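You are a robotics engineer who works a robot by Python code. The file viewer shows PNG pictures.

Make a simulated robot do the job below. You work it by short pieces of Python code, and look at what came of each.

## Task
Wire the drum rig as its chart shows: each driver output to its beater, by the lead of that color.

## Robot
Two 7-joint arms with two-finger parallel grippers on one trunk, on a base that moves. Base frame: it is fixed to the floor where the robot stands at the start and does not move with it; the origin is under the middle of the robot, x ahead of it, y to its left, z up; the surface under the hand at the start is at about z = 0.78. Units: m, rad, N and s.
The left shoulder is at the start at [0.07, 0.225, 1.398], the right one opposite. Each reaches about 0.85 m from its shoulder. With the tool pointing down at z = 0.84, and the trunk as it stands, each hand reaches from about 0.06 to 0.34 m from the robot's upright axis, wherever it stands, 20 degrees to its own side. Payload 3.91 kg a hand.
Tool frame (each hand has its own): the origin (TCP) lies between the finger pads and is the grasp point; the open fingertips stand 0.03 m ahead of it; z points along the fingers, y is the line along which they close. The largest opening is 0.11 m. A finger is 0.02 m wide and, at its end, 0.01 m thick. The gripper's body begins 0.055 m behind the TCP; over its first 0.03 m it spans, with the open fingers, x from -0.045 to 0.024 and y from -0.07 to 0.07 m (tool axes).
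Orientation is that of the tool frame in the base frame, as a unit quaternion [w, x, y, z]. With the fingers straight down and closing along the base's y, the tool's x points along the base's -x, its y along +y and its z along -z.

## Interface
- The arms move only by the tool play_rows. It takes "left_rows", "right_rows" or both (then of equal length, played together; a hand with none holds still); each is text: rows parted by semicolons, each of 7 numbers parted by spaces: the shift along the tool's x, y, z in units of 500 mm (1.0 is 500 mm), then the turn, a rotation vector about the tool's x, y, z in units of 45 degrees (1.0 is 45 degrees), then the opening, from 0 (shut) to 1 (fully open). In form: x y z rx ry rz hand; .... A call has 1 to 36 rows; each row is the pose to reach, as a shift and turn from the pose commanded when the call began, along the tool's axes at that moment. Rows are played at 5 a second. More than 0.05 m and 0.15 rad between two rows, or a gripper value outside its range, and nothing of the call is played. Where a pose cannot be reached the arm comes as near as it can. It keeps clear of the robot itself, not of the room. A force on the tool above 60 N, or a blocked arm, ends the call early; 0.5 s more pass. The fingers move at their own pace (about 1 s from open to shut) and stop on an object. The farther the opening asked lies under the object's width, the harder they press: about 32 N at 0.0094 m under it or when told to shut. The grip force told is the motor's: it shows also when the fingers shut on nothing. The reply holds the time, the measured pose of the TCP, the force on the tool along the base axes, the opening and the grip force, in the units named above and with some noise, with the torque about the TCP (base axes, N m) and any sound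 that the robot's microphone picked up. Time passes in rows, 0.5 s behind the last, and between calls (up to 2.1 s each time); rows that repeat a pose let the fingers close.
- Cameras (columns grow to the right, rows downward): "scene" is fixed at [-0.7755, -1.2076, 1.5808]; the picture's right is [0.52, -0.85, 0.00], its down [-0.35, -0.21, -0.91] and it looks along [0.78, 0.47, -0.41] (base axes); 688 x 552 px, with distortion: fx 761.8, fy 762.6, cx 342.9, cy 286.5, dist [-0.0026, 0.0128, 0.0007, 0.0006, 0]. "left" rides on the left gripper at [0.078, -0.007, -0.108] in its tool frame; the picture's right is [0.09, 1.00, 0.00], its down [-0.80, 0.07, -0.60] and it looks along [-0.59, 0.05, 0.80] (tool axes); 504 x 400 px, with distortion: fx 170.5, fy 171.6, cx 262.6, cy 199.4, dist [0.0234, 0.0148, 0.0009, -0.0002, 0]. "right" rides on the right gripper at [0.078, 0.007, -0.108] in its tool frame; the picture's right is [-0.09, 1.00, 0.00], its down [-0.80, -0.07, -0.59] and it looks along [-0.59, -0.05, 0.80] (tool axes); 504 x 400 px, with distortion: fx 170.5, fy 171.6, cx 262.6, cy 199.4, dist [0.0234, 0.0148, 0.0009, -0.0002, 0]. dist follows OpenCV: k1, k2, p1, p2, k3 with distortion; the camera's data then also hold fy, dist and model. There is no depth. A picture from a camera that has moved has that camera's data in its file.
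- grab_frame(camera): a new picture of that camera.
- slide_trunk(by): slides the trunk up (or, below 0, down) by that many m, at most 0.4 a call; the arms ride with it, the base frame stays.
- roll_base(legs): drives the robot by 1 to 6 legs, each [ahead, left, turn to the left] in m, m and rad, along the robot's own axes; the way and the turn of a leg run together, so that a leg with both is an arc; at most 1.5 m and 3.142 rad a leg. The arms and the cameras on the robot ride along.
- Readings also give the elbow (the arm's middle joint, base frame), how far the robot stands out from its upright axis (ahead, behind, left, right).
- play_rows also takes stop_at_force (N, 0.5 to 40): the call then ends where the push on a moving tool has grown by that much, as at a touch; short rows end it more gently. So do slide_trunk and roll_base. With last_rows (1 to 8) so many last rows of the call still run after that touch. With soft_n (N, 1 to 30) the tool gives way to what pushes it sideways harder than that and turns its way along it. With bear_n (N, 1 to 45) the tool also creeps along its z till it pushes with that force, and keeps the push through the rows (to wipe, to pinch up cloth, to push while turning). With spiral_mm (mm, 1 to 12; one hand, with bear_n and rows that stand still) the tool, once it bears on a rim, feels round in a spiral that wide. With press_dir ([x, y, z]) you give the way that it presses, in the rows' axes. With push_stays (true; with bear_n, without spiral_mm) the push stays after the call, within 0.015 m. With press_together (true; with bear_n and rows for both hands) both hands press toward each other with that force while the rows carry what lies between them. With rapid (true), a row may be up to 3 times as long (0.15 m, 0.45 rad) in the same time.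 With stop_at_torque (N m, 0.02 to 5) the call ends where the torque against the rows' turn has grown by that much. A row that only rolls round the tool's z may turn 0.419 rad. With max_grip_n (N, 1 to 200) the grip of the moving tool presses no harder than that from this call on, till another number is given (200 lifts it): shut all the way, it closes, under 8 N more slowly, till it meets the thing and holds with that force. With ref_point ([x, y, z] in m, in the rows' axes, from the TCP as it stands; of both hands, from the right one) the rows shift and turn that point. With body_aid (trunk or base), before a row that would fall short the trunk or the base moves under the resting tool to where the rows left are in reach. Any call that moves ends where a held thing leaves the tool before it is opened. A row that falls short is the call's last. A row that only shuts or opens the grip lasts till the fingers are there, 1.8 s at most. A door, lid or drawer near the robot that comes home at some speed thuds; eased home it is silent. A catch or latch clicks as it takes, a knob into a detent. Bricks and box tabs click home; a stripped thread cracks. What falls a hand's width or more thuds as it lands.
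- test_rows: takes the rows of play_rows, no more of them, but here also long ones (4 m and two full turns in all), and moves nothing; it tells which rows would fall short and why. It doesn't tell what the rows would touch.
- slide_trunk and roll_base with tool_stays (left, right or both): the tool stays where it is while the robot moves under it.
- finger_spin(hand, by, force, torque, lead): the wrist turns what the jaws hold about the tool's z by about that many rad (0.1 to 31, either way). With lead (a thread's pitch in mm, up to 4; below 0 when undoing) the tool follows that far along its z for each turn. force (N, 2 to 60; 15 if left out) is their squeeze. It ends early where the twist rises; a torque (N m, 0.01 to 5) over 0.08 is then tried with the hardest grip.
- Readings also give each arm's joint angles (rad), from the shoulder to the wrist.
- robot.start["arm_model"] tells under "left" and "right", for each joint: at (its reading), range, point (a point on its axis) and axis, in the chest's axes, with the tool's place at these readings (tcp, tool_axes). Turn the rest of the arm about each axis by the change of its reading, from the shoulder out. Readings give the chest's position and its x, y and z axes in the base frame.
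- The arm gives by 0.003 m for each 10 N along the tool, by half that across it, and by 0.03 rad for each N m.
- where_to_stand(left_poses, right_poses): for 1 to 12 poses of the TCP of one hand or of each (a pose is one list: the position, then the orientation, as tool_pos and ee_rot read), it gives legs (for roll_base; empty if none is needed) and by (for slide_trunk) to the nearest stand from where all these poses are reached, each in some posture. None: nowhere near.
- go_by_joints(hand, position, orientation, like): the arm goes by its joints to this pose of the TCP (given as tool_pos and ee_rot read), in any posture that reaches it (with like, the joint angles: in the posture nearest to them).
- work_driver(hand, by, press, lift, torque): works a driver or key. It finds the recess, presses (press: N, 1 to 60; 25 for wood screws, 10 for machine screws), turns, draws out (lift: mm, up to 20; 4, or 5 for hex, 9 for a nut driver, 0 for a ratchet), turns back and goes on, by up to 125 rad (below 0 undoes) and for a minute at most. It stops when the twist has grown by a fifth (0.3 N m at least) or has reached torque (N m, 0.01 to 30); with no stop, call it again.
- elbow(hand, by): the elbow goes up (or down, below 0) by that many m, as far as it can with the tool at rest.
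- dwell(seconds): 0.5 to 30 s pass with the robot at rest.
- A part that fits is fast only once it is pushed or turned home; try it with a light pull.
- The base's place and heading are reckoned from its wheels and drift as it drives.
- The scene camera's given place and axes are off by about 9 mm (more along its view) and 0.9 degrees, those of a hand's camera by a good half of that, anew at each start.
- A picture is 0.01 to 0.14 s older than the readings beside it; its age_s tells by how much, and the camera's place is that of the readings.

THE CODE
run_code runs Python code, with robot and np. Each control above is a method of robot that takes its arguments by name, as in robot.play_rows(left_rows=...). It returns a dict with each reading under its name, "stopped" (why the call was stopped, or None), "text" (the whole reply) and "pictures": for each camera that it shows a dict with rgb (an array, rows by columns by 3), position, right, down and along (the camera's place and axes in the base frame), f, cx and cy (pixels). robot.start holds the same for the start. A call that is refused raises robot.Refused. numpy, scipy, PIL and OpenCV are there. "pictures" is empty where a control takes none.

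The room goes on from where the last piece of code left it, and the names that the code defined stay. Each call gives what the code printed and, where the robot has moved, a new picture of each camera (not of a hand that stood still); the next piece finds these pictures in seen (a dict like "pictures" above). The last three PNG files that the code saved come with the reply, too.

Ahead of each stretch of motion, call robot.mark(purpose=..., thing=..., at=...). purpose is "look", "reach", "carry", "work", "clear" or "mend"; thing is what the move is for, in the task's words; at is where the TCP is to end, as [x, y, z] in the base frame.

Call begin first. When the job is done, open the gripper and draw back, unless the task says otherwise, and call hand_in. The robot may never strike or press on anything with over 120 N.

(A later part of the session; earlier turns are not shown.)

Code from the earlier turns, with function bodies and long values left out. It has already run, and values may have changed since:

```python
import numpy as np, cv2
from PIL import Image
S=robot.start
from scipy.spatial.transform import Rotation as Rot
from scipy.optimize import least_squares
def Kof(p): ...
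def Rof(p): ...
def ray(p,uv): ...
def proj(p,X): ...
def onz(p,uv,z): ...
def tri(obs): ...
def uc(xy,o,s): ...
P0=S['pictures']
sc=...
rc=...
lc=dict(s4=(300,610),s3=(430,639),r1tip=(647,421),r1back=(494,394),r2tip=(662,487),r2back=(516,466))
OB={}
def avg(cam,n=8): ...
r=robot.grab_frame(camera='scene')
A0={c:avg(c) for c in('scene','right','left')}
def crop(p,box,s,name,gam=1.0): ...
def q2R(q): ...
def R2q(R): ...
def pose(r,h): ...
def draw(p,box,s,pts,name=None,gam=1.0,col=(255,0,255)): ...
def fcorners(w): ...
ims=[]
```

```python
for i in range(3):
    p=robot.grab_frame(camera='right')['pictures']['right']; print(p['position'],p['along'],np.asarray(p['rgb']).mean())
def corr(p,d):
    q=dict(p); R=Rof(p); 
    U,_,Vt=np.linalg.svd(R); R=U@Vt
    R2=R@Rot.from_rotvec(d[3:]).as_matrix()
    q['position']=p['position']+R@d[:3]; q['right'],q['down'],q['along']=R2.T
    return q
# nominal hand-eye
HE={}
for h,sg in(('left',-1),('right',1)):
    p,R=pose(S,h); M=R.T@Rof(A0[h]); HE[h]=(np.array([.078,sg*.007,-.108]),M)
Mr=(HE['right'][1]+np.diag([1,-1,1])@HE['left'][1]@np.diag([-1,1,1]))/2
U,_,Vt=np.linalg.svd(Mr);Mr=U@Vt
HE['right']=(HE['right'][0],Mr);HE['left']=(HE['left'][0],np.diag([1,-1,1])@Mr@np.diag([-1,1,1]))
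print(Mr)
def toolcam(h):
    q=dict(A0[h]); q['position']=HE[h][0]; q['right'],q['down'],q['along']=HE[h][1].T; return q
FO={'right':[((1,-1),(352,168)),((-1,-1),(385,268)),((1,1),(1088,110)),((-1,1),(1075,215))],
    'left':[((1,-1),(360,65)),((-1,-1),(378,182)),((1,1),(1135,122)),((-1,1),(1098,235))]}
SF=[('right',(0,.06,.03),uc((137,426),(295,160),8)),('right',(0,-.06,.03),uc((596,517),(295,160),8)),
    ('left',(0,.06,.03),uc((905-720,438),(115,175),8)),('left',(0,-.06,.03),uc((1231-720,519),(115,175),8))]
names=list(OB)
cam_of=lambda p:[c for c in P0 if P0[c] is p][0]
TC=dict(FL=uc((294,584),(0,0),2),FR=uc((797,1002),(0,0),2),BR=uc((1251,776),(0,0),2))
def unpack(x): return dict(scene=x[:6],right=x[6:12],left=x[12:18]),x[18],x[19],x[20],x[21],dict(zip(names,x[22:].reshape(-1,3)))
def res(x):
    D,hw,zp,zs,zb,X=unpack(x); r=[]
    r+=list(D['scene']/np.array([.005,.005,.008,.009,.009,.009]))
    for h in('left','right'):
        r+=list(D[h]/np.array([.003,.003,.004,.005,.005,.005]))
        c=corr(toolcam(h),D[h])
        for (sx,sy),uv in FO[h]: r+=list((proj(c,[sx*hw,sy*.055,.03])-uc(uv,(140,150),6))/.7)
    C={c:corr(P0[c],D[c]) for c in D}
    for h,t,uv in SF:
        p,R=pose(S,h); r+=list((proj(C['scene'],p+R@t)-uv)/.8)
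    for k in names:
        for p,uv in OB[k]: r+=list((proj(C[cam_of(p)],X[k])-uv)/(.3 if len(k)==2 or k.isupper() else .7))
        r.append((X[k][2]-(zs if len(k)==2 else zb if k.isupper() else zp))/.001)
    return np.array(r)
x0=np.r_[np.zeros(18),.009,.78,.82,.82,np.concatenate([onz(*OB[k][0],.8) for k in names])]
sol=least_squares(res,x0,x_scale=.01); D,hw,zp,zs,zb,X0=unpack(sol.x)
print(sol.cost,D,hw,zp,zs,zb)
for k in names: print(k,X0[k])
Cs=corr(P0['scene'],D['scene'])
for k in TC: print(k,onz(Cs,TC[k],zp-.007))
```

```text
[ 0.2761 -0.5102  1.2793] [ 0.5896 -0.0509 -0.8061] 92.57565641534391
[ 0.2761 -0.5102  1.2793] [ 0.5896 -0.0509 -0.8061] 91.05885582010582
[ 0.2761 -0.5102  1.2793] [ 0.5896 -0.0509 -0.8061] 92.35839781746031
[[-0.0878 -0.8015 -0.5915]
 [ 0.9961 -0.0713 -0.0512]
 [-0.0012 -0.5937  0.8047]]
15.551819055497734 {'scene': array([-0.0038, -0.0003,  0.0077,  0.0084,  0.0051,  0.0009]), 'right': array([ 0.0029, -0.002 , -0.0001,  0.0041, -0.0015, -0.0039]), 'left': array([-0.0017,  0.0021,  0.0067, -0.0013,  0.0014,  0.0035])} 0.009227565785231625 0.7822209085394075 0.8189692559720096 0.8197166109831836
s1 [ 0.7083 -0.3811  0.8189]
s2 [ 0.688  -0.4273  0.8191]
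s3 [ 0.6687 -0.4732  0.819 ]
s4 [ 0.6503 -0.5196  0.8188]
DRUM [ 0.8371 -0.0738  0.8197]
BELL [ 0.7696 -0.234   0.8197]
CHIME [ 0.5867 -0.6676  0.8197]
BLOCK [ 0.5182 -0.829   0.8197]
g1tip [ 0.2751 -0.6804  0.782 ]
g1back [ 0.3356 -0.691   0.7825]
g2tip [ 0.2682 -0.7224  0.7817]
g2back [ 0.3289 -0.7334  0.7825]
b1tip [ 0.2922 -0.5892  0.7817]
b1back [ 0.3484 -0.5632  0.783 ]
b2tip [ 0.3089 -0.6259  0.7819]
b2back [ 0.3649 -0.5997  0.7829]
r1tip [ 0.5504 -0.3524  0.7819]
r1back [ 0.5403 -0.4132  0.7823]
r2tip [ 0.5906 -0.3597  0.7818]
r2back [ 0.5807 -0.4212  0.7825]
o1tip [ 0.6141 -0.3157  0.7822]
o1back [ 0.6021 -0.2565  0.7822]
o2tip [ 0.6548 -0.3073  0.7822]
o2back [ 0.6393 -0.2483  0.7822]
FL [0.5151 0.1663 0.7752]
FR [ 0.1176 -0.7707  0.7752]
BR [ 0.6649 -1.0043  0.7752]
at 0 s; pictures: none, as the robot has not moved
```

```python
AM=S['arm_model']
def fk(h,q,pts=False):
    m=AM[h]; R=np.eye(3); t=np.zeros(3); P=[];Ax=[]
    for i in range(7):
        a=np.array(m['axis'][i]);a/=np.linalg.norm(a);c=np.array(m['point'][i])
        P.append(R@c+t);Ax.append(R@a)
        Ri=Rot.from_rotvec(a*(q[i]-m['at'][i])).as_matrix()
        t=t+R@(c-Ri@c);R=R@Ri
    p=R@np.array(m['tcp'])+t; Rt=R@np.array(m['tool_axes']).T
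    return (p,Rt,np.array(P),np.array(Ax)) if pts else (p,Rt)
def ik(h,p,R,q0,w=0.0,qref=None,it=80):
    rg=np.array(AM[h]['range']);q=np.array(q0,float);mid=rg.mean(1);half=(rg[:,1]-rg[:,0])/2
    for k in range(it):
        pp,RR,P,Ax=fk(h,q,True)
        e=np.r_[p-pp,.3*Rot.from_matrix(R@RR.T).as_rotvec()]
        J=np.vstack([np.cross(Ax,pp-P).T,.3*Ax.T])
        Ji=J.T@np.linalg.inv(J@J.T+1e-4*np.eye(6))
        g=-w*((q-mid)/half)**3/half if k<it-15 else np.zeros(7)
        dq=Ji@e+(np.eye(7)-Ji@J)@g
        dq*=min(1,.3/max(1e-9,abs(dq).max())); q=np.clip(q+dq,rg[:,0]+.01,rg[:,1]-.01)
    return q,np.linalg.norm(e),P[3]
TH=np.radians(-23.0)
def Rz(a): return Rot.from_rotvec([0,0,a]).as_matrix()
def Ry(a): return Rot.from_rotvec([0,a,0]).as_matrix()
RT=Rz(TH)
DOWN=np.diag([-1.,1,-1])
def toolR(yaw,tilt): return Rz(yaw)@Ry(-tilt)@DOWN   # pin points along yaw
TILT=np.radians(20)
print(toolR(0,TILT))
XT={k:RT.T@v for k,v in X0.items()}
for k in XT: print(k,XT[k])
def plugT(n):
    a,b=XT[n+'tip'],XT[n+'back'];d=(a-b)/np.linalg.norm(a-b);return b+d*.018,np.arctan2(d[1],d[0])
G={n:plugT(n) for n in('o1','o2','r1','r2','b1','b2','g1','g2')}
for n in G: print(n,G[n][0],np.degrees(G[n][1]))
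for k in('s1','s2','s4','BELL','DRUM','BLOCK'): G[k]=(XT[k]-[.02,0,0],0.)
def check(bu,bv,zc,jobs):
    print('stand',bu,bv,zc)
    for h,n in jobs:
        c,yaw=G[n];R=toolR(yaw,TILT);p=c-R[:,2]*.024-[bu+.007,bv,zc]
        q0=[.5,.4,-.3,1.3,0,-1.3,0]; q0[6]=float(np.clip(-yaw if h=='right' else yaw,-2.5,2.5))
        q,e,el=ik(h,p,R,q0,.3)
        print(h,n,'err %.3f'%e,q.round(2),(el+[bu,bv,zc]).round(2))
jobs=[('right',n) for n in('o2','s4','b1','g1','g2','s1','BELL','BLOCK','r1')]+[('left',n) for n in('r1','s2','DRUM','o1','BELL')]
check(.22,-.12,1.3,jobs);check(.26,-.12,1.3,jobs)
```

```text
[[-0.9397  0.      0.342 ]
 [ 0.      1.      0.    ]
 [-0.342   0.     -0.9397]]
s1 [ 0.8009 -0.074   0.8189]
s2 [ 0.8002 -0.1245  0.8191]
s3 [ 0.8004 -0.1743  0.819 ]
s4 [ 0.8016 -0.2242  0.8188]
DRUM [0.7994 0.2591 0.8197]
BELL [0.7998 0.0853 0.8197]
CHIME [ 0.8009 -0.3853  0.8197]
BLOCK [ 0.8009 -0.5607  0.8197]
g1tip [ 0.519  -0.5188  0.782 ]
g1back [ 0.5789 -0.505   0.7825]
g2tip [ 0.5292 -0.5602  0.7817]
g2back [ 0.5893 -0.5466  0.7825]
b1tip [ 0.4992 -0.4282  0.7817]
b1back [ 0.5408 -0.3822  0.783 ]
b2tip [ 0.5289 -0.4554  0.7819]
b2back [ 0.5702 -0.4094  0.7829]
r1tip [ 0.6443 -0.1093  0.7819]
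r1back [ 0.6588 -0.1692  0.7823]
r2tip [ 0.6842 -0.1004  0.7818]
r2back [ 0.6991 -0.1608  0.7825]
o1tip [ 0.6886 -0.0506  0.7822]
o1back [ 0.6544 -0.0009  0.7822]
o2tip [ 0.7228 -0.027   0.7822]
o2back [0.6855 0.0212 0.7822]
o1 [ 0.6646 -0.0157  0.7822] -55.494275682680886
o2 [0.6965 0.007  0.7822] -52.260459908134216
r1 [ 0.6546 -0.1517  0.7822] 103.6048091640848
r2 [ 0.6948 -0.1433  0.7823] 103.8986776365641
b1 [ 0.5287 -0.3956  0.7826] -132.11496562203945
b2 [ 0.5582 -0.4228  0.7826] -131.9053225371006
g1 [ 0.5614 -0.509   0.7823] -166.9801623855997
g2 [ 0.5718 -0.5506  0.7822] -167.31840190878438
stand 0.22 -0.12 1.3
right o2 err 0.000 [ 0.56 -0.37 -1.04  0.75  0.14 -1.48  1.81] [ 0.44 -0.22  1.07]
right s4 err 0.000 [ 0.24  0.13 -0.39  1.47 -0.32 -1.31  0.72] [ 0.38 -0.37  1.02]
right b1 err 0.000 [-0.21  0.43 -0.42  1.84  0.66 -1.85  2.12] [ 0.25 -0.46  1.03]
right g1 err 0.000 [-0.08  0.3   0.03  1.56  0.66 -1.91  2.18] [ 0.28 -0.43  1.01]
right g2 err 0.000 [-0.01  0.31  0.11  1.46  0.65 -1.88  2.1 ] [ 0.3  -0.44  1.02]
right s1 err 0.000 [ 0.47 -0.04 -0.75  1.2  -0.21 -1.31  0.96] [ 0.44 -0.32  1.04]
right BELL err 0.100 [ 0.8  -0.39 -0.91  0.45 -0.19 -1.11  1.18] [ 0.49 -0.21  1.12]
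right BLOCK err 0.000 [ 0.29  0.23  0.52  1.25 -0.74 -1.23  0.19] [ 0.39 -0.42  1.03]
right r1 err 0.000 [ 0.01 -0.35  0.07  1.5  -0.4  -1.6  -1.46] [ 0.31 -0.24  1.02]
left r1 err 0.000 [ 0.45 -0.23 -0.97  0.97  0.57 -1.77  2.15] [0.42 0.02 1.05]
left s2 err 0.000 [ 0.4   0.02 -0.69  1.29 -0.19 -1.33  0.87] [0.42 0.1  1.03]
left DRUM err 0.000 [ 0.21  0.18  0.38  1.39 -0.74 -1.25  0.35] [0.37 0.17 1.02]
left o1 err 0.000 [-0.07 -0.04  0.03  1.65 -0.94 -1.26 -0.07] [0.28 0.1  1.  ]
left BELL err 0.000 [ 0.16  0.16 -0.11  1.53 -0.51 -1.29  0.63] [0.35 0.15 1.01]
stand 0.26 -0.12 1.3
right o2 err 0.000 [ 0.47 -0.31 -1.14  0.93  0.27 -1.56  1.76] [ 0.46 -0.23  1.05]
right s4 err 0.000 [ 0.11  0.16 -0.41  1.63 -0.21 -1.34  0.64] [ 0.38 -0.38  1.01]
right b1 err 0.000 [-0.34  0.47 -0.43  1.94  0.7  -1.82  2.14] [ 0.25 -0.47  1.04]
right g1 err 0.000 [-0.21  0.29  0.07  1.69  0.67 -1.9   2.17] [ 0.29 -0.43  1.02]
right g2 err 0.000 [-0.15  0.3   0.17  1.59  0.64 -1.88  2.09] [ 0.3  -0.43  1.02]
right s1 err 0.000 [ 0.36  0.   -0.81  1.36 -0.06 -1.37  0.87] [ 0.45 -0.33  1.03]
right BELL err 0.020 [ 0.68 -0.39 -1.01  0.7  -0.22 -1.22  1.27] [ 0.51 -0.21  1.1 ]
right BLOCK err 0.000 [ 0.2   0.13  0.65  1.4  -0.78 -1.29  0.13] [ 0.4  -0.39  1.01]
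right r1 err 0.000 [-0.14 -0.35 -0.01  1.64 -0.24 -1.6  -1.59] [ 0.31 -0.24  1.02]
left r1 err 0.000 [ 0.38 -0.15 -1.06  1.13  0.61 -1.84  2.2 ] [0.45 0.05 1.03]
left s2 err 0.000 [ 0.29  0.06 -0.74  1.45 -0.04 -1.37  0.78] [0.43 0.11 1.02]
left DRUM err 0.000 [ 0.1   0.11  0.48  1.54 -0.79 -1.29  0.32] [0.38 0.15 1.01]
left o1 err 0.000 [-0.19  0.02 -0.01  1.76 -0.99 -1.22  0.04] [0.29 0.11 1.  ]
left BELL err 0.000 [ 0.02  0.16 -0.09  1.68 -0.48 -1.31  0.6 ] [0.35 0.15 1.  ]
at 0 s; pictures: none, as the robot has not moved
```

```python
def best(h,p,R,seeds):
    rg=np.array(AM[h]['range']);out=[]
    for q0 in seeds:
        q,e,el=ik(h,p,R,q0,.3); m=np.minimum(q-rg[:,0],rg[:,1]-q); out.append((e>1e-3,-m.min(),e,q,el))
    out.sort(key=lambda a:a[:2]); return out[0]
def check(bu,bv,hd,zc,jobs):
    print('stand',bu,bv,hd,zc);RB=Rz(np.radians(hd))
    for h,n in jobs:
        c,yaw=G[n];R=toolR(yaw,TILT);p=RB.T@(c-R[:,2]*.024-[bu,bv,zc])-[.007,0,0]
        y=yaw-np.radians(hd)
        f,m,e,q,el=best(h,p,RB.T@R,[[.3,.4,-.3,1.3,0,-1.3,float(np.clip(-y,-2.3,2.3))]])
        print(n,'err %.3f margin %.2f'%(e,-m),q.round(2),(RB@el+[bu,bv,zc]).round(2))
jobs=[('right',n) for n in('o2','s4','b1','g1','g2','s1','BELL','BLOCK','r1','DRUM')]
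check(.26,0.0,23,1.28,jobs);check(.29,0.0,23,1.28,jobs);check(.26,0.0,32,1.28,jobs)
# wall and chart places (table frame)
def onplane(p,uv,n,c):
    o,d=ray(p,uv); return o+d*(c-n@o)/(n@d)
for nm,uv,z in(('wall-table shadow L',(283,578),.775),('chart leg R foot?',(980,612),.8)): print(nm,RT.T@onz(Cs,uc(uv,(0,0),2),z))
print('floor skirting',RT.T@onz(Cs,uc((400,1030),(0,0),2),0),RT.T@onz(Cs,uc((640,915),(0,0),2),0),'leg',RT.T@onz(Cs,uc((385,1062),(0,0),2),0))
for k in TC: print(k,RT.T@onz(Cs,TC[k],.775))
```

```text
stand 0.26 0.0 23 1.28
o2 err 0.000 margin 0.27 [ 0.13  0.41 -0.84  1.75  0.48 -1.74  1.65] [ 0.5  -0.26  1.  ]
s4 err 0.000 margin 0.35 [-0.2  -0.05  0.68  1.94 -0.85 -1.34  0.6 ] [ 0.37 -0.19  0.98]
b1 err 0.000 margin 0.36 [-0.69 -0.04  0.57  2.03  0.72 -1.64  1.47] [ 0.24 -0.25  1.04]
g1 err 0.000 margin 0.19 [-0.35  0.17  0.98  1.58  0.56 -1.81  1.77] [ 0.35 -0.28  1.  ]
g2 err 0.000 margin 0.23 [-0.28  0.27  1.04  1.42  0.55 -1.78  1.7 ] [ 0.38 -0.29  1.  ]
s1 err 0.000 margin 0.56 [-0.23  0.19 -0.01  1.95 -0.15 -1.4   0.64] [ 0.39 -0.25  0.99]
BELL err 0.000 margin 0.51 [ 0.15  0.22 -0.57  1.69  0.2  -1.5   0.78] [ 0.49 -0.21  0.99]
BLOCK err 0.000 margin 0.56 [ 0.25  0.36  1.55  1.25 -0.64 -1.45 -0.53] [ 0.52 -0.27  1.02]
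r1 err 0.000 margin 0.02 [-0.19 -0.38  0.59  1.97  0.51 -1.8  -2.57] [ 0.34 -0.1   1.  ]
DRUM err 0.000 margin 0.29 [ 0.56 -0.11 -0.79  1.1   0.   -1.44  1.17] [ 0.55 -0.07  1.04]
stand 0.29 0.0 23 1.28
o2 err 0.000 margin 0.25 [ 0.11  0.45 -0.92  1.82  0.49 -1.76  1.73] [ 0.52 -0.27  1.01]
s4 err 0.000 margin 0.34 [-0.29 -0.06  0.69  2.02 -0.96 -1.3   0.72] [ 0.37 -0.2   0.99]
b1 err 0.000 margin 0.27 [-0.73 -0.13  0.59  2.07  0.78 -1.58  1.36] [ 0.26 -0.23  1.05]
g1 err 0.000 margin 0.21 [-0.39  0.11  1.02  1.64  0.57 -1.8   1.72] [ 0.36 -0.26  1.  ]
g2 err 0.000 margin 0.24 [-0.32  0.21  1.09  1.49  0.55 -1.77  1.67] [ 0.39 -0.28  1.  ]
s1 err 0.000 margin 0.48 [-0.32  0.22 -0.06  2.03 -0.05 -1.4   0.62] [ 0.4  -0.27  1.  ]
BELL err 0.000 margin 0.49 [ 0.12  0.27 -0.66  1.76  0.26 -1.52  0.81] [ 0.51 -0.22  0.99]
BLOCK err 0.000 margin 0.51 [ 0.27  0.3   1.64  1.34 -0.59 -1.5  -0.66] [ 0.55 -0.25  1.01]
r1 err 0.001 margin 0.01 [-0.28 -0.39  0.53  2.03  0.68 -1.79 -2.7 ] [ 0.34 -0.11  1.01]
DRUM err 0.000 margin 0.31 [ 0.51 -0.09 -0.85  1.19  0.09 -1.48  1.14] [ 0.56 -0.08  1.03]
stand 0.26 0.0 32 1.28
o2 err 0.000 margin 0.27 [-0.03  0.5  -0.69  1.86  0.52 -1.73  1.67] [ 0.51 -0.26  1.01]
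s4 err 0.000 margin 0.25 [-0.19 -0.16  0.98  1.98 -0.99 -1.32  0.59] [ 0.38 -0.15  0.98]
b1 err 0.000 margin 0.18 [-0.64 -0.22  0.82  2.01  0.78 -1.59  1.26] [ 0.27 -0.2   1.03]
g1 err 0.000 margin 0.22 [-0.37  0.11  1.21  1.55  0.57 -1.78  1.67] [ 0.38 -0.25  1.  ]
g2 err 0.000 margin 0.26 [-0.33  0.23  1.28  1.38  0.57 -1.74  1.6 ] [ 0.41 -0.27  1.01]
s1 err 0.000 margin 0.48 [-0.36  0.13  0.25  2.04 -0.38 -1.37  0.79] [ 0.38 -0.24  1.  ]
BELL err 0.000 margin 0.50 [ 0.01  0.3  -0.41  1.81  0.23 -1.5   0.78] [ 0.49 -0.21  0.99]
BLOCK err 0.000 margin 0.56 [ 0.15  0.44  1.81  1.2  -0.71 -1.45 -0.54] [ 0.54 -0.26  1.02]
r1 err 0.075 margin 0.01 [-0.07 -0.39  1.    2.04  0.2  -1.8  -2.49] [ 0.38 -0.07  1.  ]
DRUM err 0.000 margin 0.44 [ 0.45  0.04 -0.7   1.29  0.15 -1.5   1.06] [ 0.56 -0.07  1.02]
wall-table shadow L [0.4054 0.3816 0.775 ]
chart leg R foot? [ 1.0282 -0.2641  0.8   ]
floor skirting [0.501  0.3614 0.    ] [0.9647 0.3861 0.    ] leg [0.4511 0.31   0.    ]
FL [0.4094 0.3548 0.775 ]
FR [ 0.4095 -0.6633  0.775 ]
BR [ 1.0048 -0.6645  0.775 ]
at 0 s; pictures: none, as the robot has not moved
```

```python
import time
def rodr(a,t):
    K=np.array([[0,-a[2],a[1]],[a[2],0,-a[0]],[-a[1],a[0],0]]);return np.eye(3)+np.sin(t)*K+(1-np.cos(t))*K@K
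AMn={h:dict(ax=np.array(AM[h]['axis'])/np.linalg.norm(AM[h]['axis'],axis=1)[:,None],pt=np.array(AM[h]['point']),at=np.array(AM[h]['at']),tcp=np.array(AM[h]['tcp']),ta=np.array(AM[h]['tool_axes']).T) for h in AM}
def fk(h,q,pts=False):
    m=AMn[h]; R=np.eye(3); t=np.zeros(3); P=[];Ax=[]
    for i in range(7):
        a=m['ax'][i];c=m['pt'][i];P.append(R@c+t);Ax.append(R@a)
        Ri=rodr(a,q[i]-m['at'][i]);t=t+R@(c-Ri@c);R=R@Ri
    p=R@m['tcp']+t; Rt=R@m['ta']
    return (p,Rt,np.array(P),np.array(Ax)) if pts else (p,Rt)
def ik(h,p,R,q0,w=0.0,it=60):
    rg=np.array(AM[h]['range']);q=np.array(q0,float)
    for k in range(it):
        pp,RR,P,Ax=fk(h,q,True)
        e=np.r_[p-pp,.3*cv2.Rodrigues(R@RR.T)[0].ravel()]
        J=np.vstack([np.cross(Ax,pp-P).T,.3*Ax.T])
        Ji=J.T@np.linalg.inv(J@J.T+1e-4*np.eye(6))
        g=w*(np.exp(-(q-rg[:,0])/.25)-np.exp(-(rg[:,1]-q)/.25)) if k<it-10 else np.zeros(7)
        dq=Ji@e+(np.eye(7)-Ji@J)@g
        dq*=min(1,.3/max(1e-9,abs(dq).max())); q=np.clip(q+dq,rg[:,0]+.01,rg[:,1]-.01)
    return q,np.linalg.norm(e),P[3]
def margins(bu,bv,hd,zc,ns,tilt=TILT):
    RB=Rz(np.radians(hd));o=[]
    for n in ns:
        c,yaw=G[n];R=toolR(yaw,tilt);p=RB.T@(c-R[:,2]*.024-[bu,bv,zc])-[.007,0,0]
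        f,m,e,q,el=best('right',p,RB.T@R,[[.3,.4,-.3,1.3,0,-1.3,float(np.clip(-yaw+np.radians(hd),-2.3,2.3))]])
        o.append(-10*e if f else -m)
    return np.array(o)
ns=('o2','b1','g2','BLOCK','r1','r2','DRUM');t=time.time()
for zc in(1.22,1.3):
  for hd in(10,17,23):
    for bu,bv in((.2,0),(.24,0),(.24,.04),(.28,.04)):
        print(zc,hd,bu,bv,margins(bu,bv,hd,zc,ns).round(2))
print(time.time()-t)
```

```text
1.22 10 0.2 0 [ 0.19  0.09  0.06  0.53  0.05  0.08 -0.27]
1.22 10 0.24 0 [0.15 0.13 0.05 0.45 0.04 0.06 0.03]
1.22 10 0.24 0.04 [0.17 0.15 0.09 0.5  0.01 0.03 0.15]
1.22 10 0.28 0.04 [0.14 0.2  0.09 0.42 0.01 0.02 0.18]
1.22 17 0.2 0 [0.17 0.12 0.07 0.5  0.03 0.06 0.15]
1.22 17 0.24 0 [0.14 0.16 0.06 0.42 0.03 0.04 0.17]
1.22 17 0.24 0.04 [ 0.16  0.18  0.11  0.47 -0.03  0.01  0.27]
1.22 17 0.28 0.04 [ 0.14  0.24  0.11  0.4  -0.02 -0.02  0.3 ]
1.22 23 0.2 0 [0.16 0.15 0.08 0.48 0.02 0.04 0.26]
1.22 23 0.24 0 [0.13 0.19 0.08 0.41 0.02 0.03 0.28]
1.22 23 0.24 0.04 [ 0.16  0.21  0.13  0.46 -0.07 -0.03  0.37]
1.22 23 0.28 0.04 [ 0.14  0.26  0.13  0.38 -0.06 -0.06  0.35]
1.3 10 0.2 0 [ 0.41  0.3   0.27  0.8   0.11  0.13 -1.3 ]
1.3 10 0.24 0 [ 0.37  0.34  0.26  0.73  0.1   0.11 -0.36]
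1.3 10 0.24 0.04 [0.38 0.36 0.31 0.78 0.11 0.13 0.14]
1.3 10 0.28 0.04 [0.35 0.41 0.3  0.7  0.08 0.11 0.18]
1.3 17 0.2 0 [0.39 0.33 0.28 0.79 0.09 0.13 0.09]
1.3 17 0.24 0 [0.35 0.38 0.28 0.71 0.08 0.09 0.16]
1.3 17 0.24 0.04 [0.37 0.4  0.32 0.77 0.07 0.1  0.27]
1.3 17 0.28 0.04 [0.35 0.31 0.32 0.69 0.04 0.08 0.3 ]
1.3 23 0.2 0 [0.37 0.36 0.3  0.76 0.06 0.11 0.25]
1.3 23 0.24 0 [0.34 0.33 0.29 0.7  0.04 0.06 0.28]
1.3 23 0.24 0.04 [0.37 0.31 0.34 0.73 0.02 0.07 0.37]
1.3 23 0.28 0.04 [ 0.35  0.2   0.34  0.67 -0.12  0.03  0.4 ]
3.8921058177948
at 0 s; pictures: none, as the robot has not moved
```

```python
for zc in(1.32,1.35,1.38):
  for hd in(17,23):
    for bu,bv in((.21,0),(.24,0),(.27,0),(.24,.03)):
        print(zc,hd,bu,bv,margins(bu,bv,hd,zc,ns).round(2),margins(bu,bv,hd,zc,('r1','r2'),np.radians(12)).round(2))
# left park candidates (chest frame), tool down
for p,yaw,tilt in(((.24,.16,-.36),0,0),((.22,.18,-.38),0,20),((.2,.18,-.36),-20,20),((.2,.15,-.38),-20,10)):
    q,e,el=ik('left',np.array(p),toolR(np.radians(yaw),np.radians(tilt)),AM['left']['at'],.3)
    print(p,e,q.round(2),el)
```

```text
1.32 17 0.21 0 [0.43 0.39 0.34 0.8  0.04 0.11 0.07] [0.12 0.18]
1.32 17 0.24 0 [0.4  0.43 0.33 0.74 0.01 0.05 0.14] [0.08 0.14]
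1.32 17 0.27 0 [ 0.38  0.36  0.33  0.69 -0.1   0.02  0.18] [0.05 0.1 ]
1.32 17 0.24 0.03 [0.42 0.41 0.37 0.77 0.02 0.07 0.24] [0.08 0.14]
1.32 23 0.21 0 [ 0.42  0.39  0.35  0.74 -0.02  0.09  0.25] [0.07 0.15]
1.32 23 0.24 0 [ 0.4   0.32  0.35  0.68 -0.29  0.02  0.28] [0.02 0.09]
1.32 23 0.27 0 [ 0.38  0.24  0.35  0.64 -0.37 -0.22  0.29] [-0.2   0.04]
1.32 23 0.24 0.03 [ 0.42  0.31  0.39  0.72 -0.27  0.05  0.35] [0.01 0.1 ]
1.35 17 0.21 0 [ 0.52  0.47  0.43  0.74  0.08  0.17 -0.61] [0.17 0.24]
1.35 17 0.24 0 [0.49 0.43 0.42 0.75 0.01 0.1  0.08] [0.12 0.19]
1.35 17 0.27 0 [ 0.46  0.37  0.42  0.68 -0.4   0.03  0.14] [0.09 0.14]
1.35 17 0.24 0.03 [0.5  0.42 0.46 0.72 0.03 0.12 0.22] [0.11 0.19]
1.35 23 0.21 0 [0.5  0.39 0.44 0.74 0.06 0.16 0.21] [0.14 0.22]
1.35 23 0.24 0 [ 0.48  0.33  0.44  0.69 -0.1   0.08  0.25] [0.09 0.16]
1.35 23 0.27 0 [ 0.46  0.26  0.44  0.61 -0.55  0.01  0.28] [0.06 0.11]
1.35 23 0.24 0.03 [0.5  0.33 0.48 0.69 0.02 0.11 0.34] [0.08 0.16]
1.38 17 0.21 0 [ 0.57  0.49  0.53  0.59  0.2   0.28 -0.67] [0.29 0.34]
1.38 17 0.24 0 [ 0.57  0.44  0.51  0.73  0.15  0.22 -0.67] [0.27 0.3 ]
1.38 17 0.27 0 [0.55 0.4  0.51 0.71 0.11 0.17 0.07] [0.27 0.28]
1.38 17 0.24 0.03 [0.59 0.45 0.56 0.57 0.14 0.22 0.16] [0.25 0.3 ]
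1.38 23 0.21 0 [0.59 0.41 0.54 0.59 0.17 0.26 0.08] [0.27 0.32]
1.38 23 0.24 0 [0.56 0.36 0.53 0.71 0.11 0.19 0.2 ] [0.26 0.29]
1.38 23 0.27 0 [0.54 0.31 0.53 0.64 0.06 0.13 0.24] [0.29 0.26]
1.38 23 0.24 0.03 [0.58 0.37 0.57 0.55 0.12 0.2  0.31] [0.23 0.28]
(0.24, 0.16, -0.36) 1.0007415106216802e-16 [-0.5   0.46 -0.49  2.5   0.42 -1.87  0.25] [-0.0482  0.3525 -0.2489]
(0.22, 0.18, -0.38) 0.051253931121363935 [-0.49  1.21 -0.77  2.5   0.22 -1.26  1.1 ] [ 0.0231  0.5038 -0.1125]
(0.2, 0.18, -0.36) 0.1200875856175605 [-0.79  1.51 -0.27  2.5  -0.36 -1.02  1.52] [ 0.0635  0.5274 -0.0309]
(0.2, 0.15, -0.38) 0.0371403322877158 [-0.65  0.78 -0.71  2.5   0.63 -1.45  0.03] [-0.0547  0.4303 -0.1872]
at 0 s; pictures: none, as the robot has not moved
```

```python
for bu,bv in((.24,.02),(.26,.02),(.26,0.0),(.28,.01)):
    print(bu,bv,margins(bu,bv,23,1.398,ns).round(2))
CH=np.array(S['chest position']);CA=np.array(S['chest axes']).T
def jpath(h,q0,q1,n=8):
    for s in np.linspace(0,1,n):
        q=np.array(q0)+s*(np.array(q1)-q0);p,R,P,Ax=fk(h,q,True)
        w=lambda x:RT.T@(CA@x+CH)
        print('  tcp',w(p).round(3),'wrist',w(P[5]).round(2),'elbow',w(P[3]).round(2),'z',(RT.T@R[:,2]).round(2))
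pL=np.array([.10,.16,.68]);RL=toolR(np.radians(-23),0)
qL,e,el=ik('left',CA.T@(pL-CH),CA.T@RL,[-.3,0,-.3,.9,0,-.6,0.3],0.0);print(qL,e,el)
jpath('left',AM['left']['at'],qL)
BU,BV=.26,.01
shift=RT@np.array([BU,BV,0]);print('shift',shift)
c,yaw=G['o2'];Rr=RT@toolR(yaw,TILT);pr=RT@(c+[0,0,.0])-Rr[:,2]*(.024+.13)-shift
qR,e,el=ik('right',CA.T@(pr-CH),CA.T@Rr,[.2,.4,-.6,1.6,.3,-1.5,1.5],.3);print(pr,qR,e,el)
jpath('right',AM['right']['at'],qR,10)
print('column',onplane(Cs,uc((20,720),(0,0),2),np.array([0,1,0]),-.07),'chest low front',onplane(Cs,uc((158,340),(0,0),2),np.array([0,1,0]),-.13))
```

```text
0.24 0.02 [0.63 0.39 0.62 0.51 0.19 0.27 0.24]
0.26 0.02 [0.61 0.36 0.61 0.57 0.16 0.23 0.27]
0.26 0.0 [0.6  0.35 0.59 0.69 0.19 0.24 0.19]
0.28 0.01 [0.59 0.33 0.6  0.66 0.17 0.2  0.26]
[-0.6117  0.2741 -0.5132  1.3926  0.1195 -0.7311  0.0884] 1.6939998869943826e-16 [-0.0861  0.2994 -0.2494]
  tcp [0.357 0.111 1.045] wrist [0.36 0.11 1.23] elbow [0.04 0.22 1.1 ] z [ 0.01 -0.   -1.  ]
  tcp [0.343 0.117 0.978] wrist [0.34 0.12 1.17] elbow [0.   0.22 1.1 ] z [-0.   -0.03 -1.  ]
  tcp [0.317 0.125 0.912] wrist [0.32 0.13 1.1 ] elbow [-0.03  0.22  1.1 ] z [-0.   -0.05 -1.  ]
  tcp [0.279 0.134 0.85 ] wrist [0.28 0.15 1.04] elbow [-0.07  0.22  1.1 ] z [-0.01 -0.06 -1.  ]
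  tcp [0.23  0.145 0.794] wrist [0.23 0.16 0.98] elbow [-0.1   0.23  1.11] z [-0.01 -0.05 -1.  ]
  tcp [0.171 0.158 0.746] wrist [0.17 0.17 0.94] elbow [-0.13  0.23  1.12] z [-0.   -0.04 -1.  ]
  tcp [0.103 0.171 0.707] wrist [0.1  0.18 0.9 ] elbow [-0.16  0.24  1.13] z [-0.   -0.02 -1.  ]
  tcp [0.03  0.186 0.68 ] wrist [0.03 0.19 0.87] elbow [-0.19  0.24  1.15] z [ 0. -0. -1.]
shift [ 0.2432 -0.0924  0.    ]
[ 0.3872 -0.1224  0.9269] [ 0.1486  0.3702 -0.8892  1.7641  0.3    -1.7815  1.8736] 1.4220500840710912e-16 [ 0.1217 -0.3164 -0.279 ]
  tcp [ 0.524 -0.34   1.172] wrist [ 0.52 -0.34  1.36] elbow [ 0.27 -0.4   1.57] z [ 0. -0. -1.]
  tcp [ 0.556 -0.32   1.112] wrist [ 0.52 -0.33  1.3 ] elbow [ 0.28 -0.43  1.52] z [ 0.18  0.07 -0.98]
  tcp [ 0.582 -0.289  1.061] wrist [ 0.52 -0.31  1.24] elbow [ 0.28 -0.45  1.46] z [ 0.34  0.12 -0.93]
  tcp [ 0.599 -0.252  1.018] wrist [ 0.51 -0.28  1.18] elbow [ 0.29 -0.45  1.4 ] z [ 0.48  0.14 -0.87]
  tcp [ 0.605 -0.211  0.984] wrist [ 0.49 -0.23  1.14] elbow [ 0.29 -0.44  1.34] z [ 0.59  0.1  -0.8 ]
  tcp [ 0.596 -0.169  0.956] wrist [ 0.47 -0.17  1.1 ] elbow [ 0.28 -0.42  1.28] z [ 0.64  0.03 -0.77]
  tcp [ 0.572 -0.124  0.933] wrist [ 0.45 -0.11  1.08] elbow [ 0.28 -0.39  1.22] z [ 0.63 -0.07 -0.77]
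  tcp [ 0.531 -0.075  0.918] wrist [ 0.43 -0.04  1.07] elbow [ 0.27 -0.35  1.18] z [ 0.56 -0.17 -0.81]
  tcp [ 0.474 -0.02   0.914] wrist [0.4  0.02 1.08] elbow [ 0.26 -0.3   1.14] z [ 0.41 -0.24 -0.88]
  tcp [0.404 0.039 0.927] wrist [0.36 0.09 1.11] elbow [ 0.24 -0.25  1.12] z [ 0.21 -0.27 -0.94]
column [-0.0504 -0.07    0.911 ] chest low front [ 0.1097 -0.13    1.2314]
at 0 s; pictures: none, as the robot has not moved
```

```python
LOG=[]
def show(r,h='right'):
    print('t',r['time_s'],'stopped',r['stopped'],'pos',r[h+'_tool_pos'],'F',r[h+'_wrist_force'],'w',r[h+'_grip_width'],r[h+'_grasp_force'],'q',r[h+'_joint angles'])
robot.mark(purpose='clear',thing='idle left hand, out of the way of the leads',at=pL.tolist())
r=robot.go_by_joints(hand='left',position=pL.tolist(),orientation=R2q(RL).tolist(),like=qL.tolist());show(r,'left')
robot.mark(purpose='reach',thing='orange lead',at=pr.tolist())
r=robot.go_by_joints(hand='right',position=pr.tolist(),orientation=R2q(Rr).tolist(),like=qR.tolist());print(r['text'])
A1={c:avg(c) for c in('scene','right')};r1=r
def campose(p,h='right'):
    U,_,Vt=np.linalg.svd(Rof(p));R=U@Vt@HE[h][1].T; return p['position']-R@HE[h][0],R
pc,Rc=campose(A1['right']);print(pr,pc,Rot.from_matrix(Rc@Rr.T).as_rotvec(),Rot.from_matrix(pose(r,'right')[1]@Rr.T).as_rotvec())
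```

```text
t 2.3 stopped None pos [0.1004, 0.1603, 0.6795] F [0.6, 0.1, -0.5] w 0.1101 0.0 q [-0.607, 0.281, -0.52, 1.393, 0.113, -0.731, 0.103]
time_s: 7.2
left_tool_pos: [0.1007, 0.1608, 0.6795]
left_ee_rot: [-0.001, 0.199, 0.98, -0.001]
left_wrist_force: [0.0, 0.0, 0.8]
left_torque: [0.01, -0.01, 0.01]
left_grip_width: 0.1101
left_grasp_force: 0.1
left_joint angles: [-0.607, 0.281, -0.522, 1.395, 0.115, -0.733, 0.103]
left_elbow: [-0.0803, 0.2979, 1.1476]
right_tool_pos: [0.3865, -0.1222, 0.9269]
right_ee_rot: [0.136, 0.602, 0.779, -0.106]
right_wrist_force: [-0.3, -0.1, 0.1]
right_torque: [0.04, 0.01, 0.0]
right_grip_width: 0.1099
right_grasp_force: 0.1
right_joint angles: [0.14, 0.37, -0.871, 1.772, 0.278, -1.784, 1.885]
right_elbow: [0.1239, -0.32, 1.1203]
trunk travel left (down, up): [-0.893, 0.047]
robot x, y, heading: [-0.0039, -0.0004, 0.004]
stands out: [0.458, 0.265, 0.374, 0.393]
chest position: [0.0024, 0.0018, 1.3974]
chest axes: [[1.0, 0.0, -0.0014], [0.0, 1.0, -0.0001], [0.0014, 0.0001, 1.0]]
[ 0.3872 -0.1224  0.9269] [ 0.3865 -0.1221  0.9294] [ 0.      0.0037 -0.0022] [ 0.0019  0.0019 -0.0026]
at 7 s; pictures: scene, right, left
```

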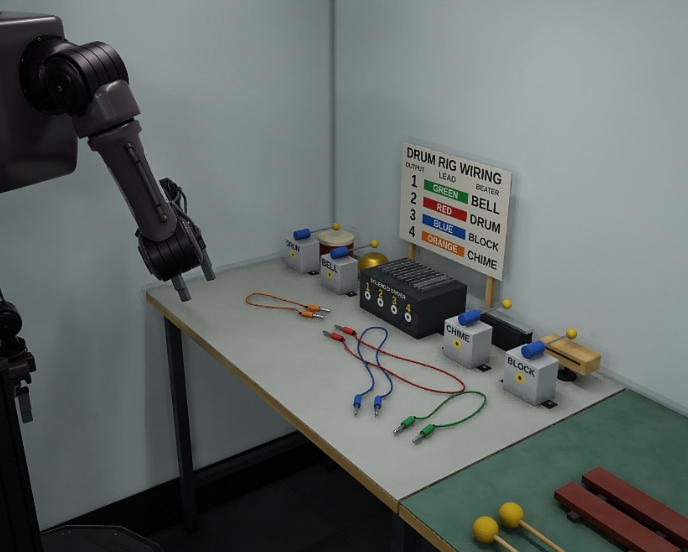

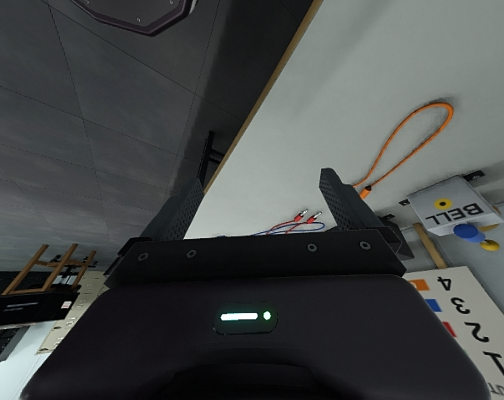

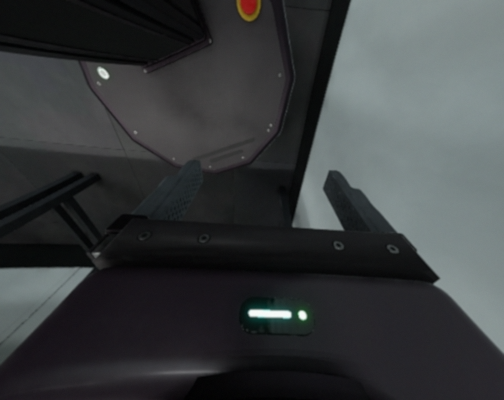

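```python
p,R=pose(r1,'right');print('cam in tool',(A1['right']['position']-p)@R, Rot.from_matrix(R.T@Rc).as_rotvec())
BU,BV=.265,-.002
shift=RT@np.array([BU,BV,0])
robot.mark(purpose='reach',thing='orange lead',at=(pr+shift).tolist())
r=robot.roll_base(legs=[[float(shift[0]),float(shift[1]),0]]);print(r['text'])
A2={c:avg(c) for c in('scene','right')};r2=r
p,R=pose(r,'right');pc,Rc=campose(A2['right']);print('cam in tool',(A2['right']['position']-p)@R, Rot.from_matrix(R.T@Rc).as_rotvec())
crop(A2['right'],(150,40,500,260),4,'a.png')
```

```text
cam in tool [ 0.0774  0.0071 -0.1103] [ 0.0019 -0.0014 -0.001 ]
time_s: 9.8
left_tool_pos: [0.3396, 0.054, 0.6797]
left_ee_rot: [0.0, 0.199, 0.98, -0.001]
left_wrist_force: [-0.8, 0.4, 0.4]
left_torque: [-0.02, 0.03, 0.02]
left_grip_width: 0.1101
left_grasp_force: 0.1
left_joint angles: [-0.607, 0.281, -0.522, 1.395, 0.115, -0.733, 0.103]
left_elbow: [0.1561, 0.1906, 1.1495]
right_tool_pos: [0.624, -0.2294, 0.9276]
right_ee_rot: [0.136, 0.603, 0.779, -0.106]
right_wrist_force: [0.9, 0.1, -0.1]
right_torque: [0.0, -0.01, 0.03]
right_grip_width: 0.1099
right_grasp_force: 0.0
right_joint angles: [0.14, 0.37, -0.871, 1.772, 0.278, -1.784, 1.885]
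right_elbow: [0.3597, -0.4242, 1.1195]
trunk travel left (down, up): [-0.893, 0.047]
robot x, y, heading: [0.2367, -0.1015, -0.004]
stands out: [0.458, 0.265, 0.373, 0.393]
chest position: [0.2408, -0.105, 1.3978]
chest axes: [[1.0, -0.0017, -0.0016], [0.0017, 1.0, 0.0], [0.0016, 0.0, 1.0]]
cam in tool [ 0.0782  0.009  -0.1082] [ 0.0033 -0.      0.0028]
at 10 s; pictures: scene, right, left, a.png
```

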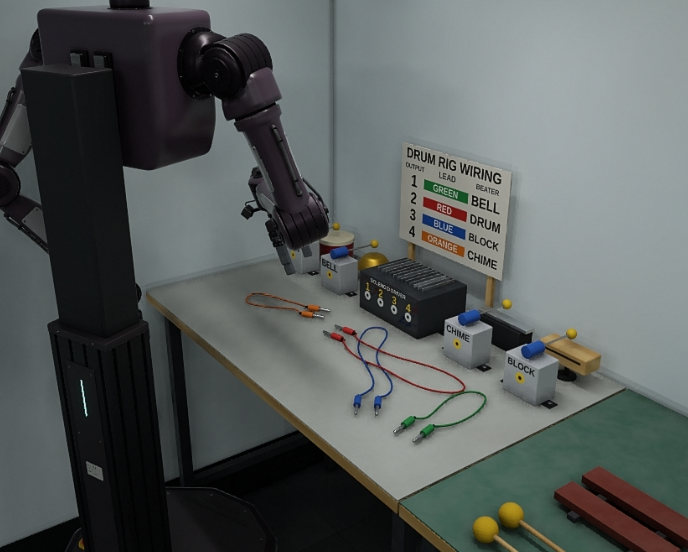

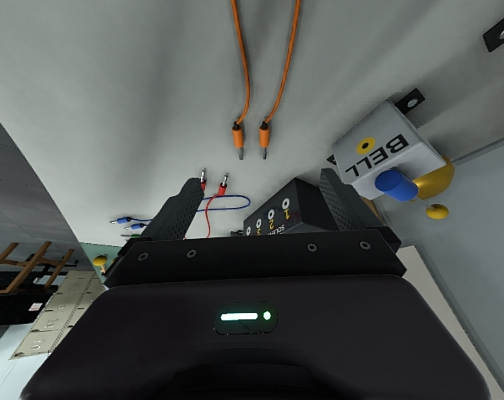

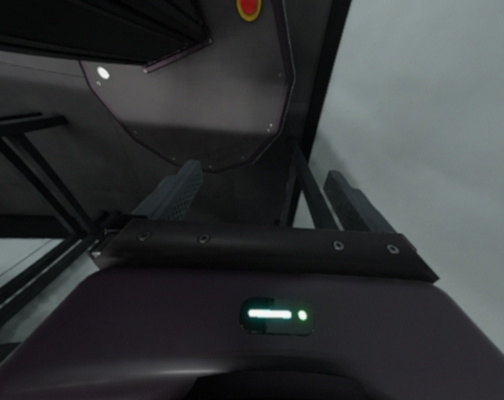

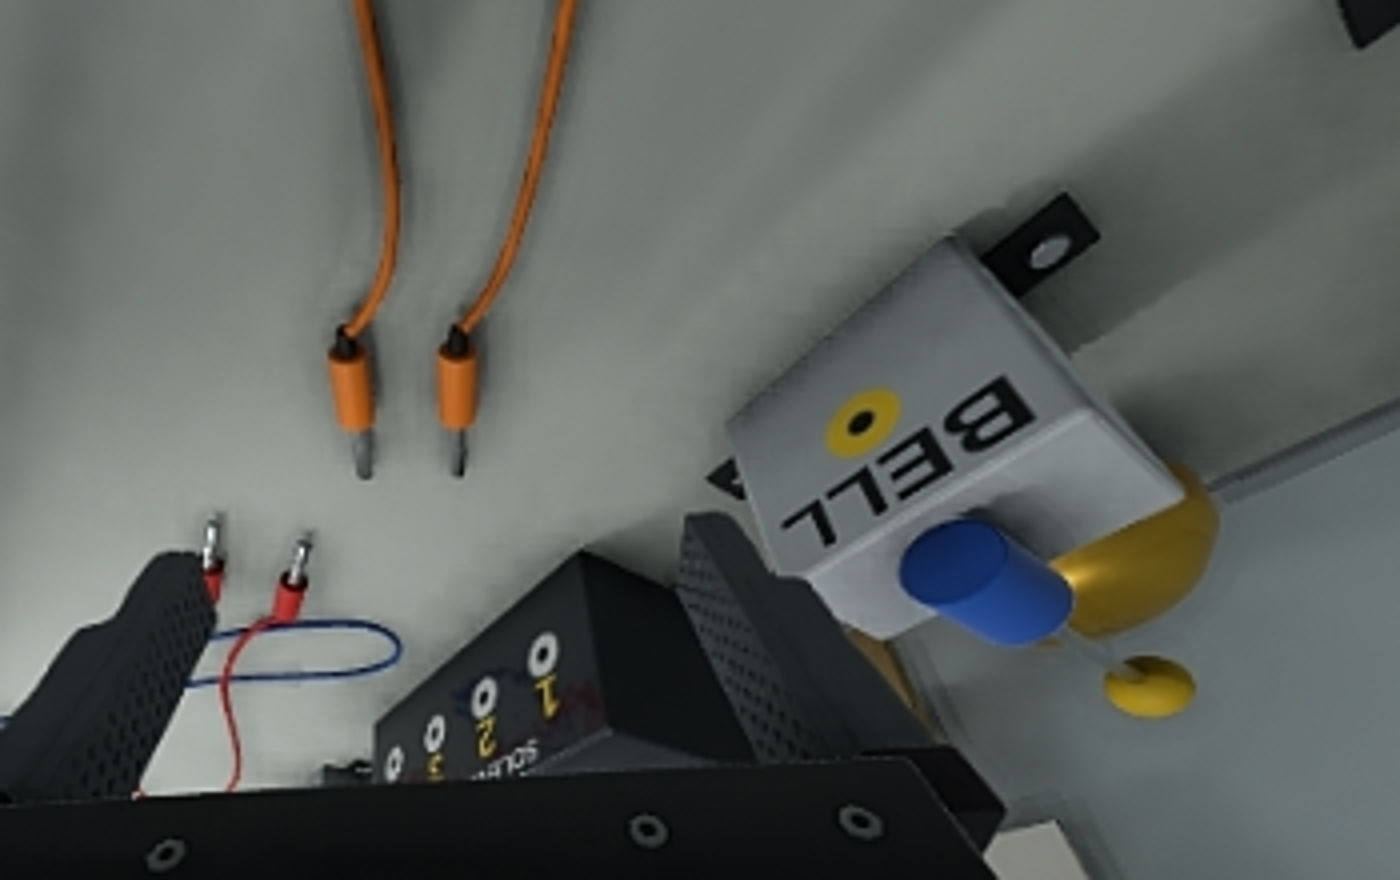

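```python
ims=[draw(A2['right'],(350,130,382,162),20,[],gam=.8),draw(A2['right'],(262,192,294,224),20,[],gam=.8)]
Image.fromarray(np.hstack(ims)).save('a.png')
crop(A2['right'],(220,110,280,170),16,'b.png',.8)
crop(A1['right'],(270,150,504,270),6,'c.png',.8)
```

```text
at 10 s; pictures: a.png, b.png, c.png
```

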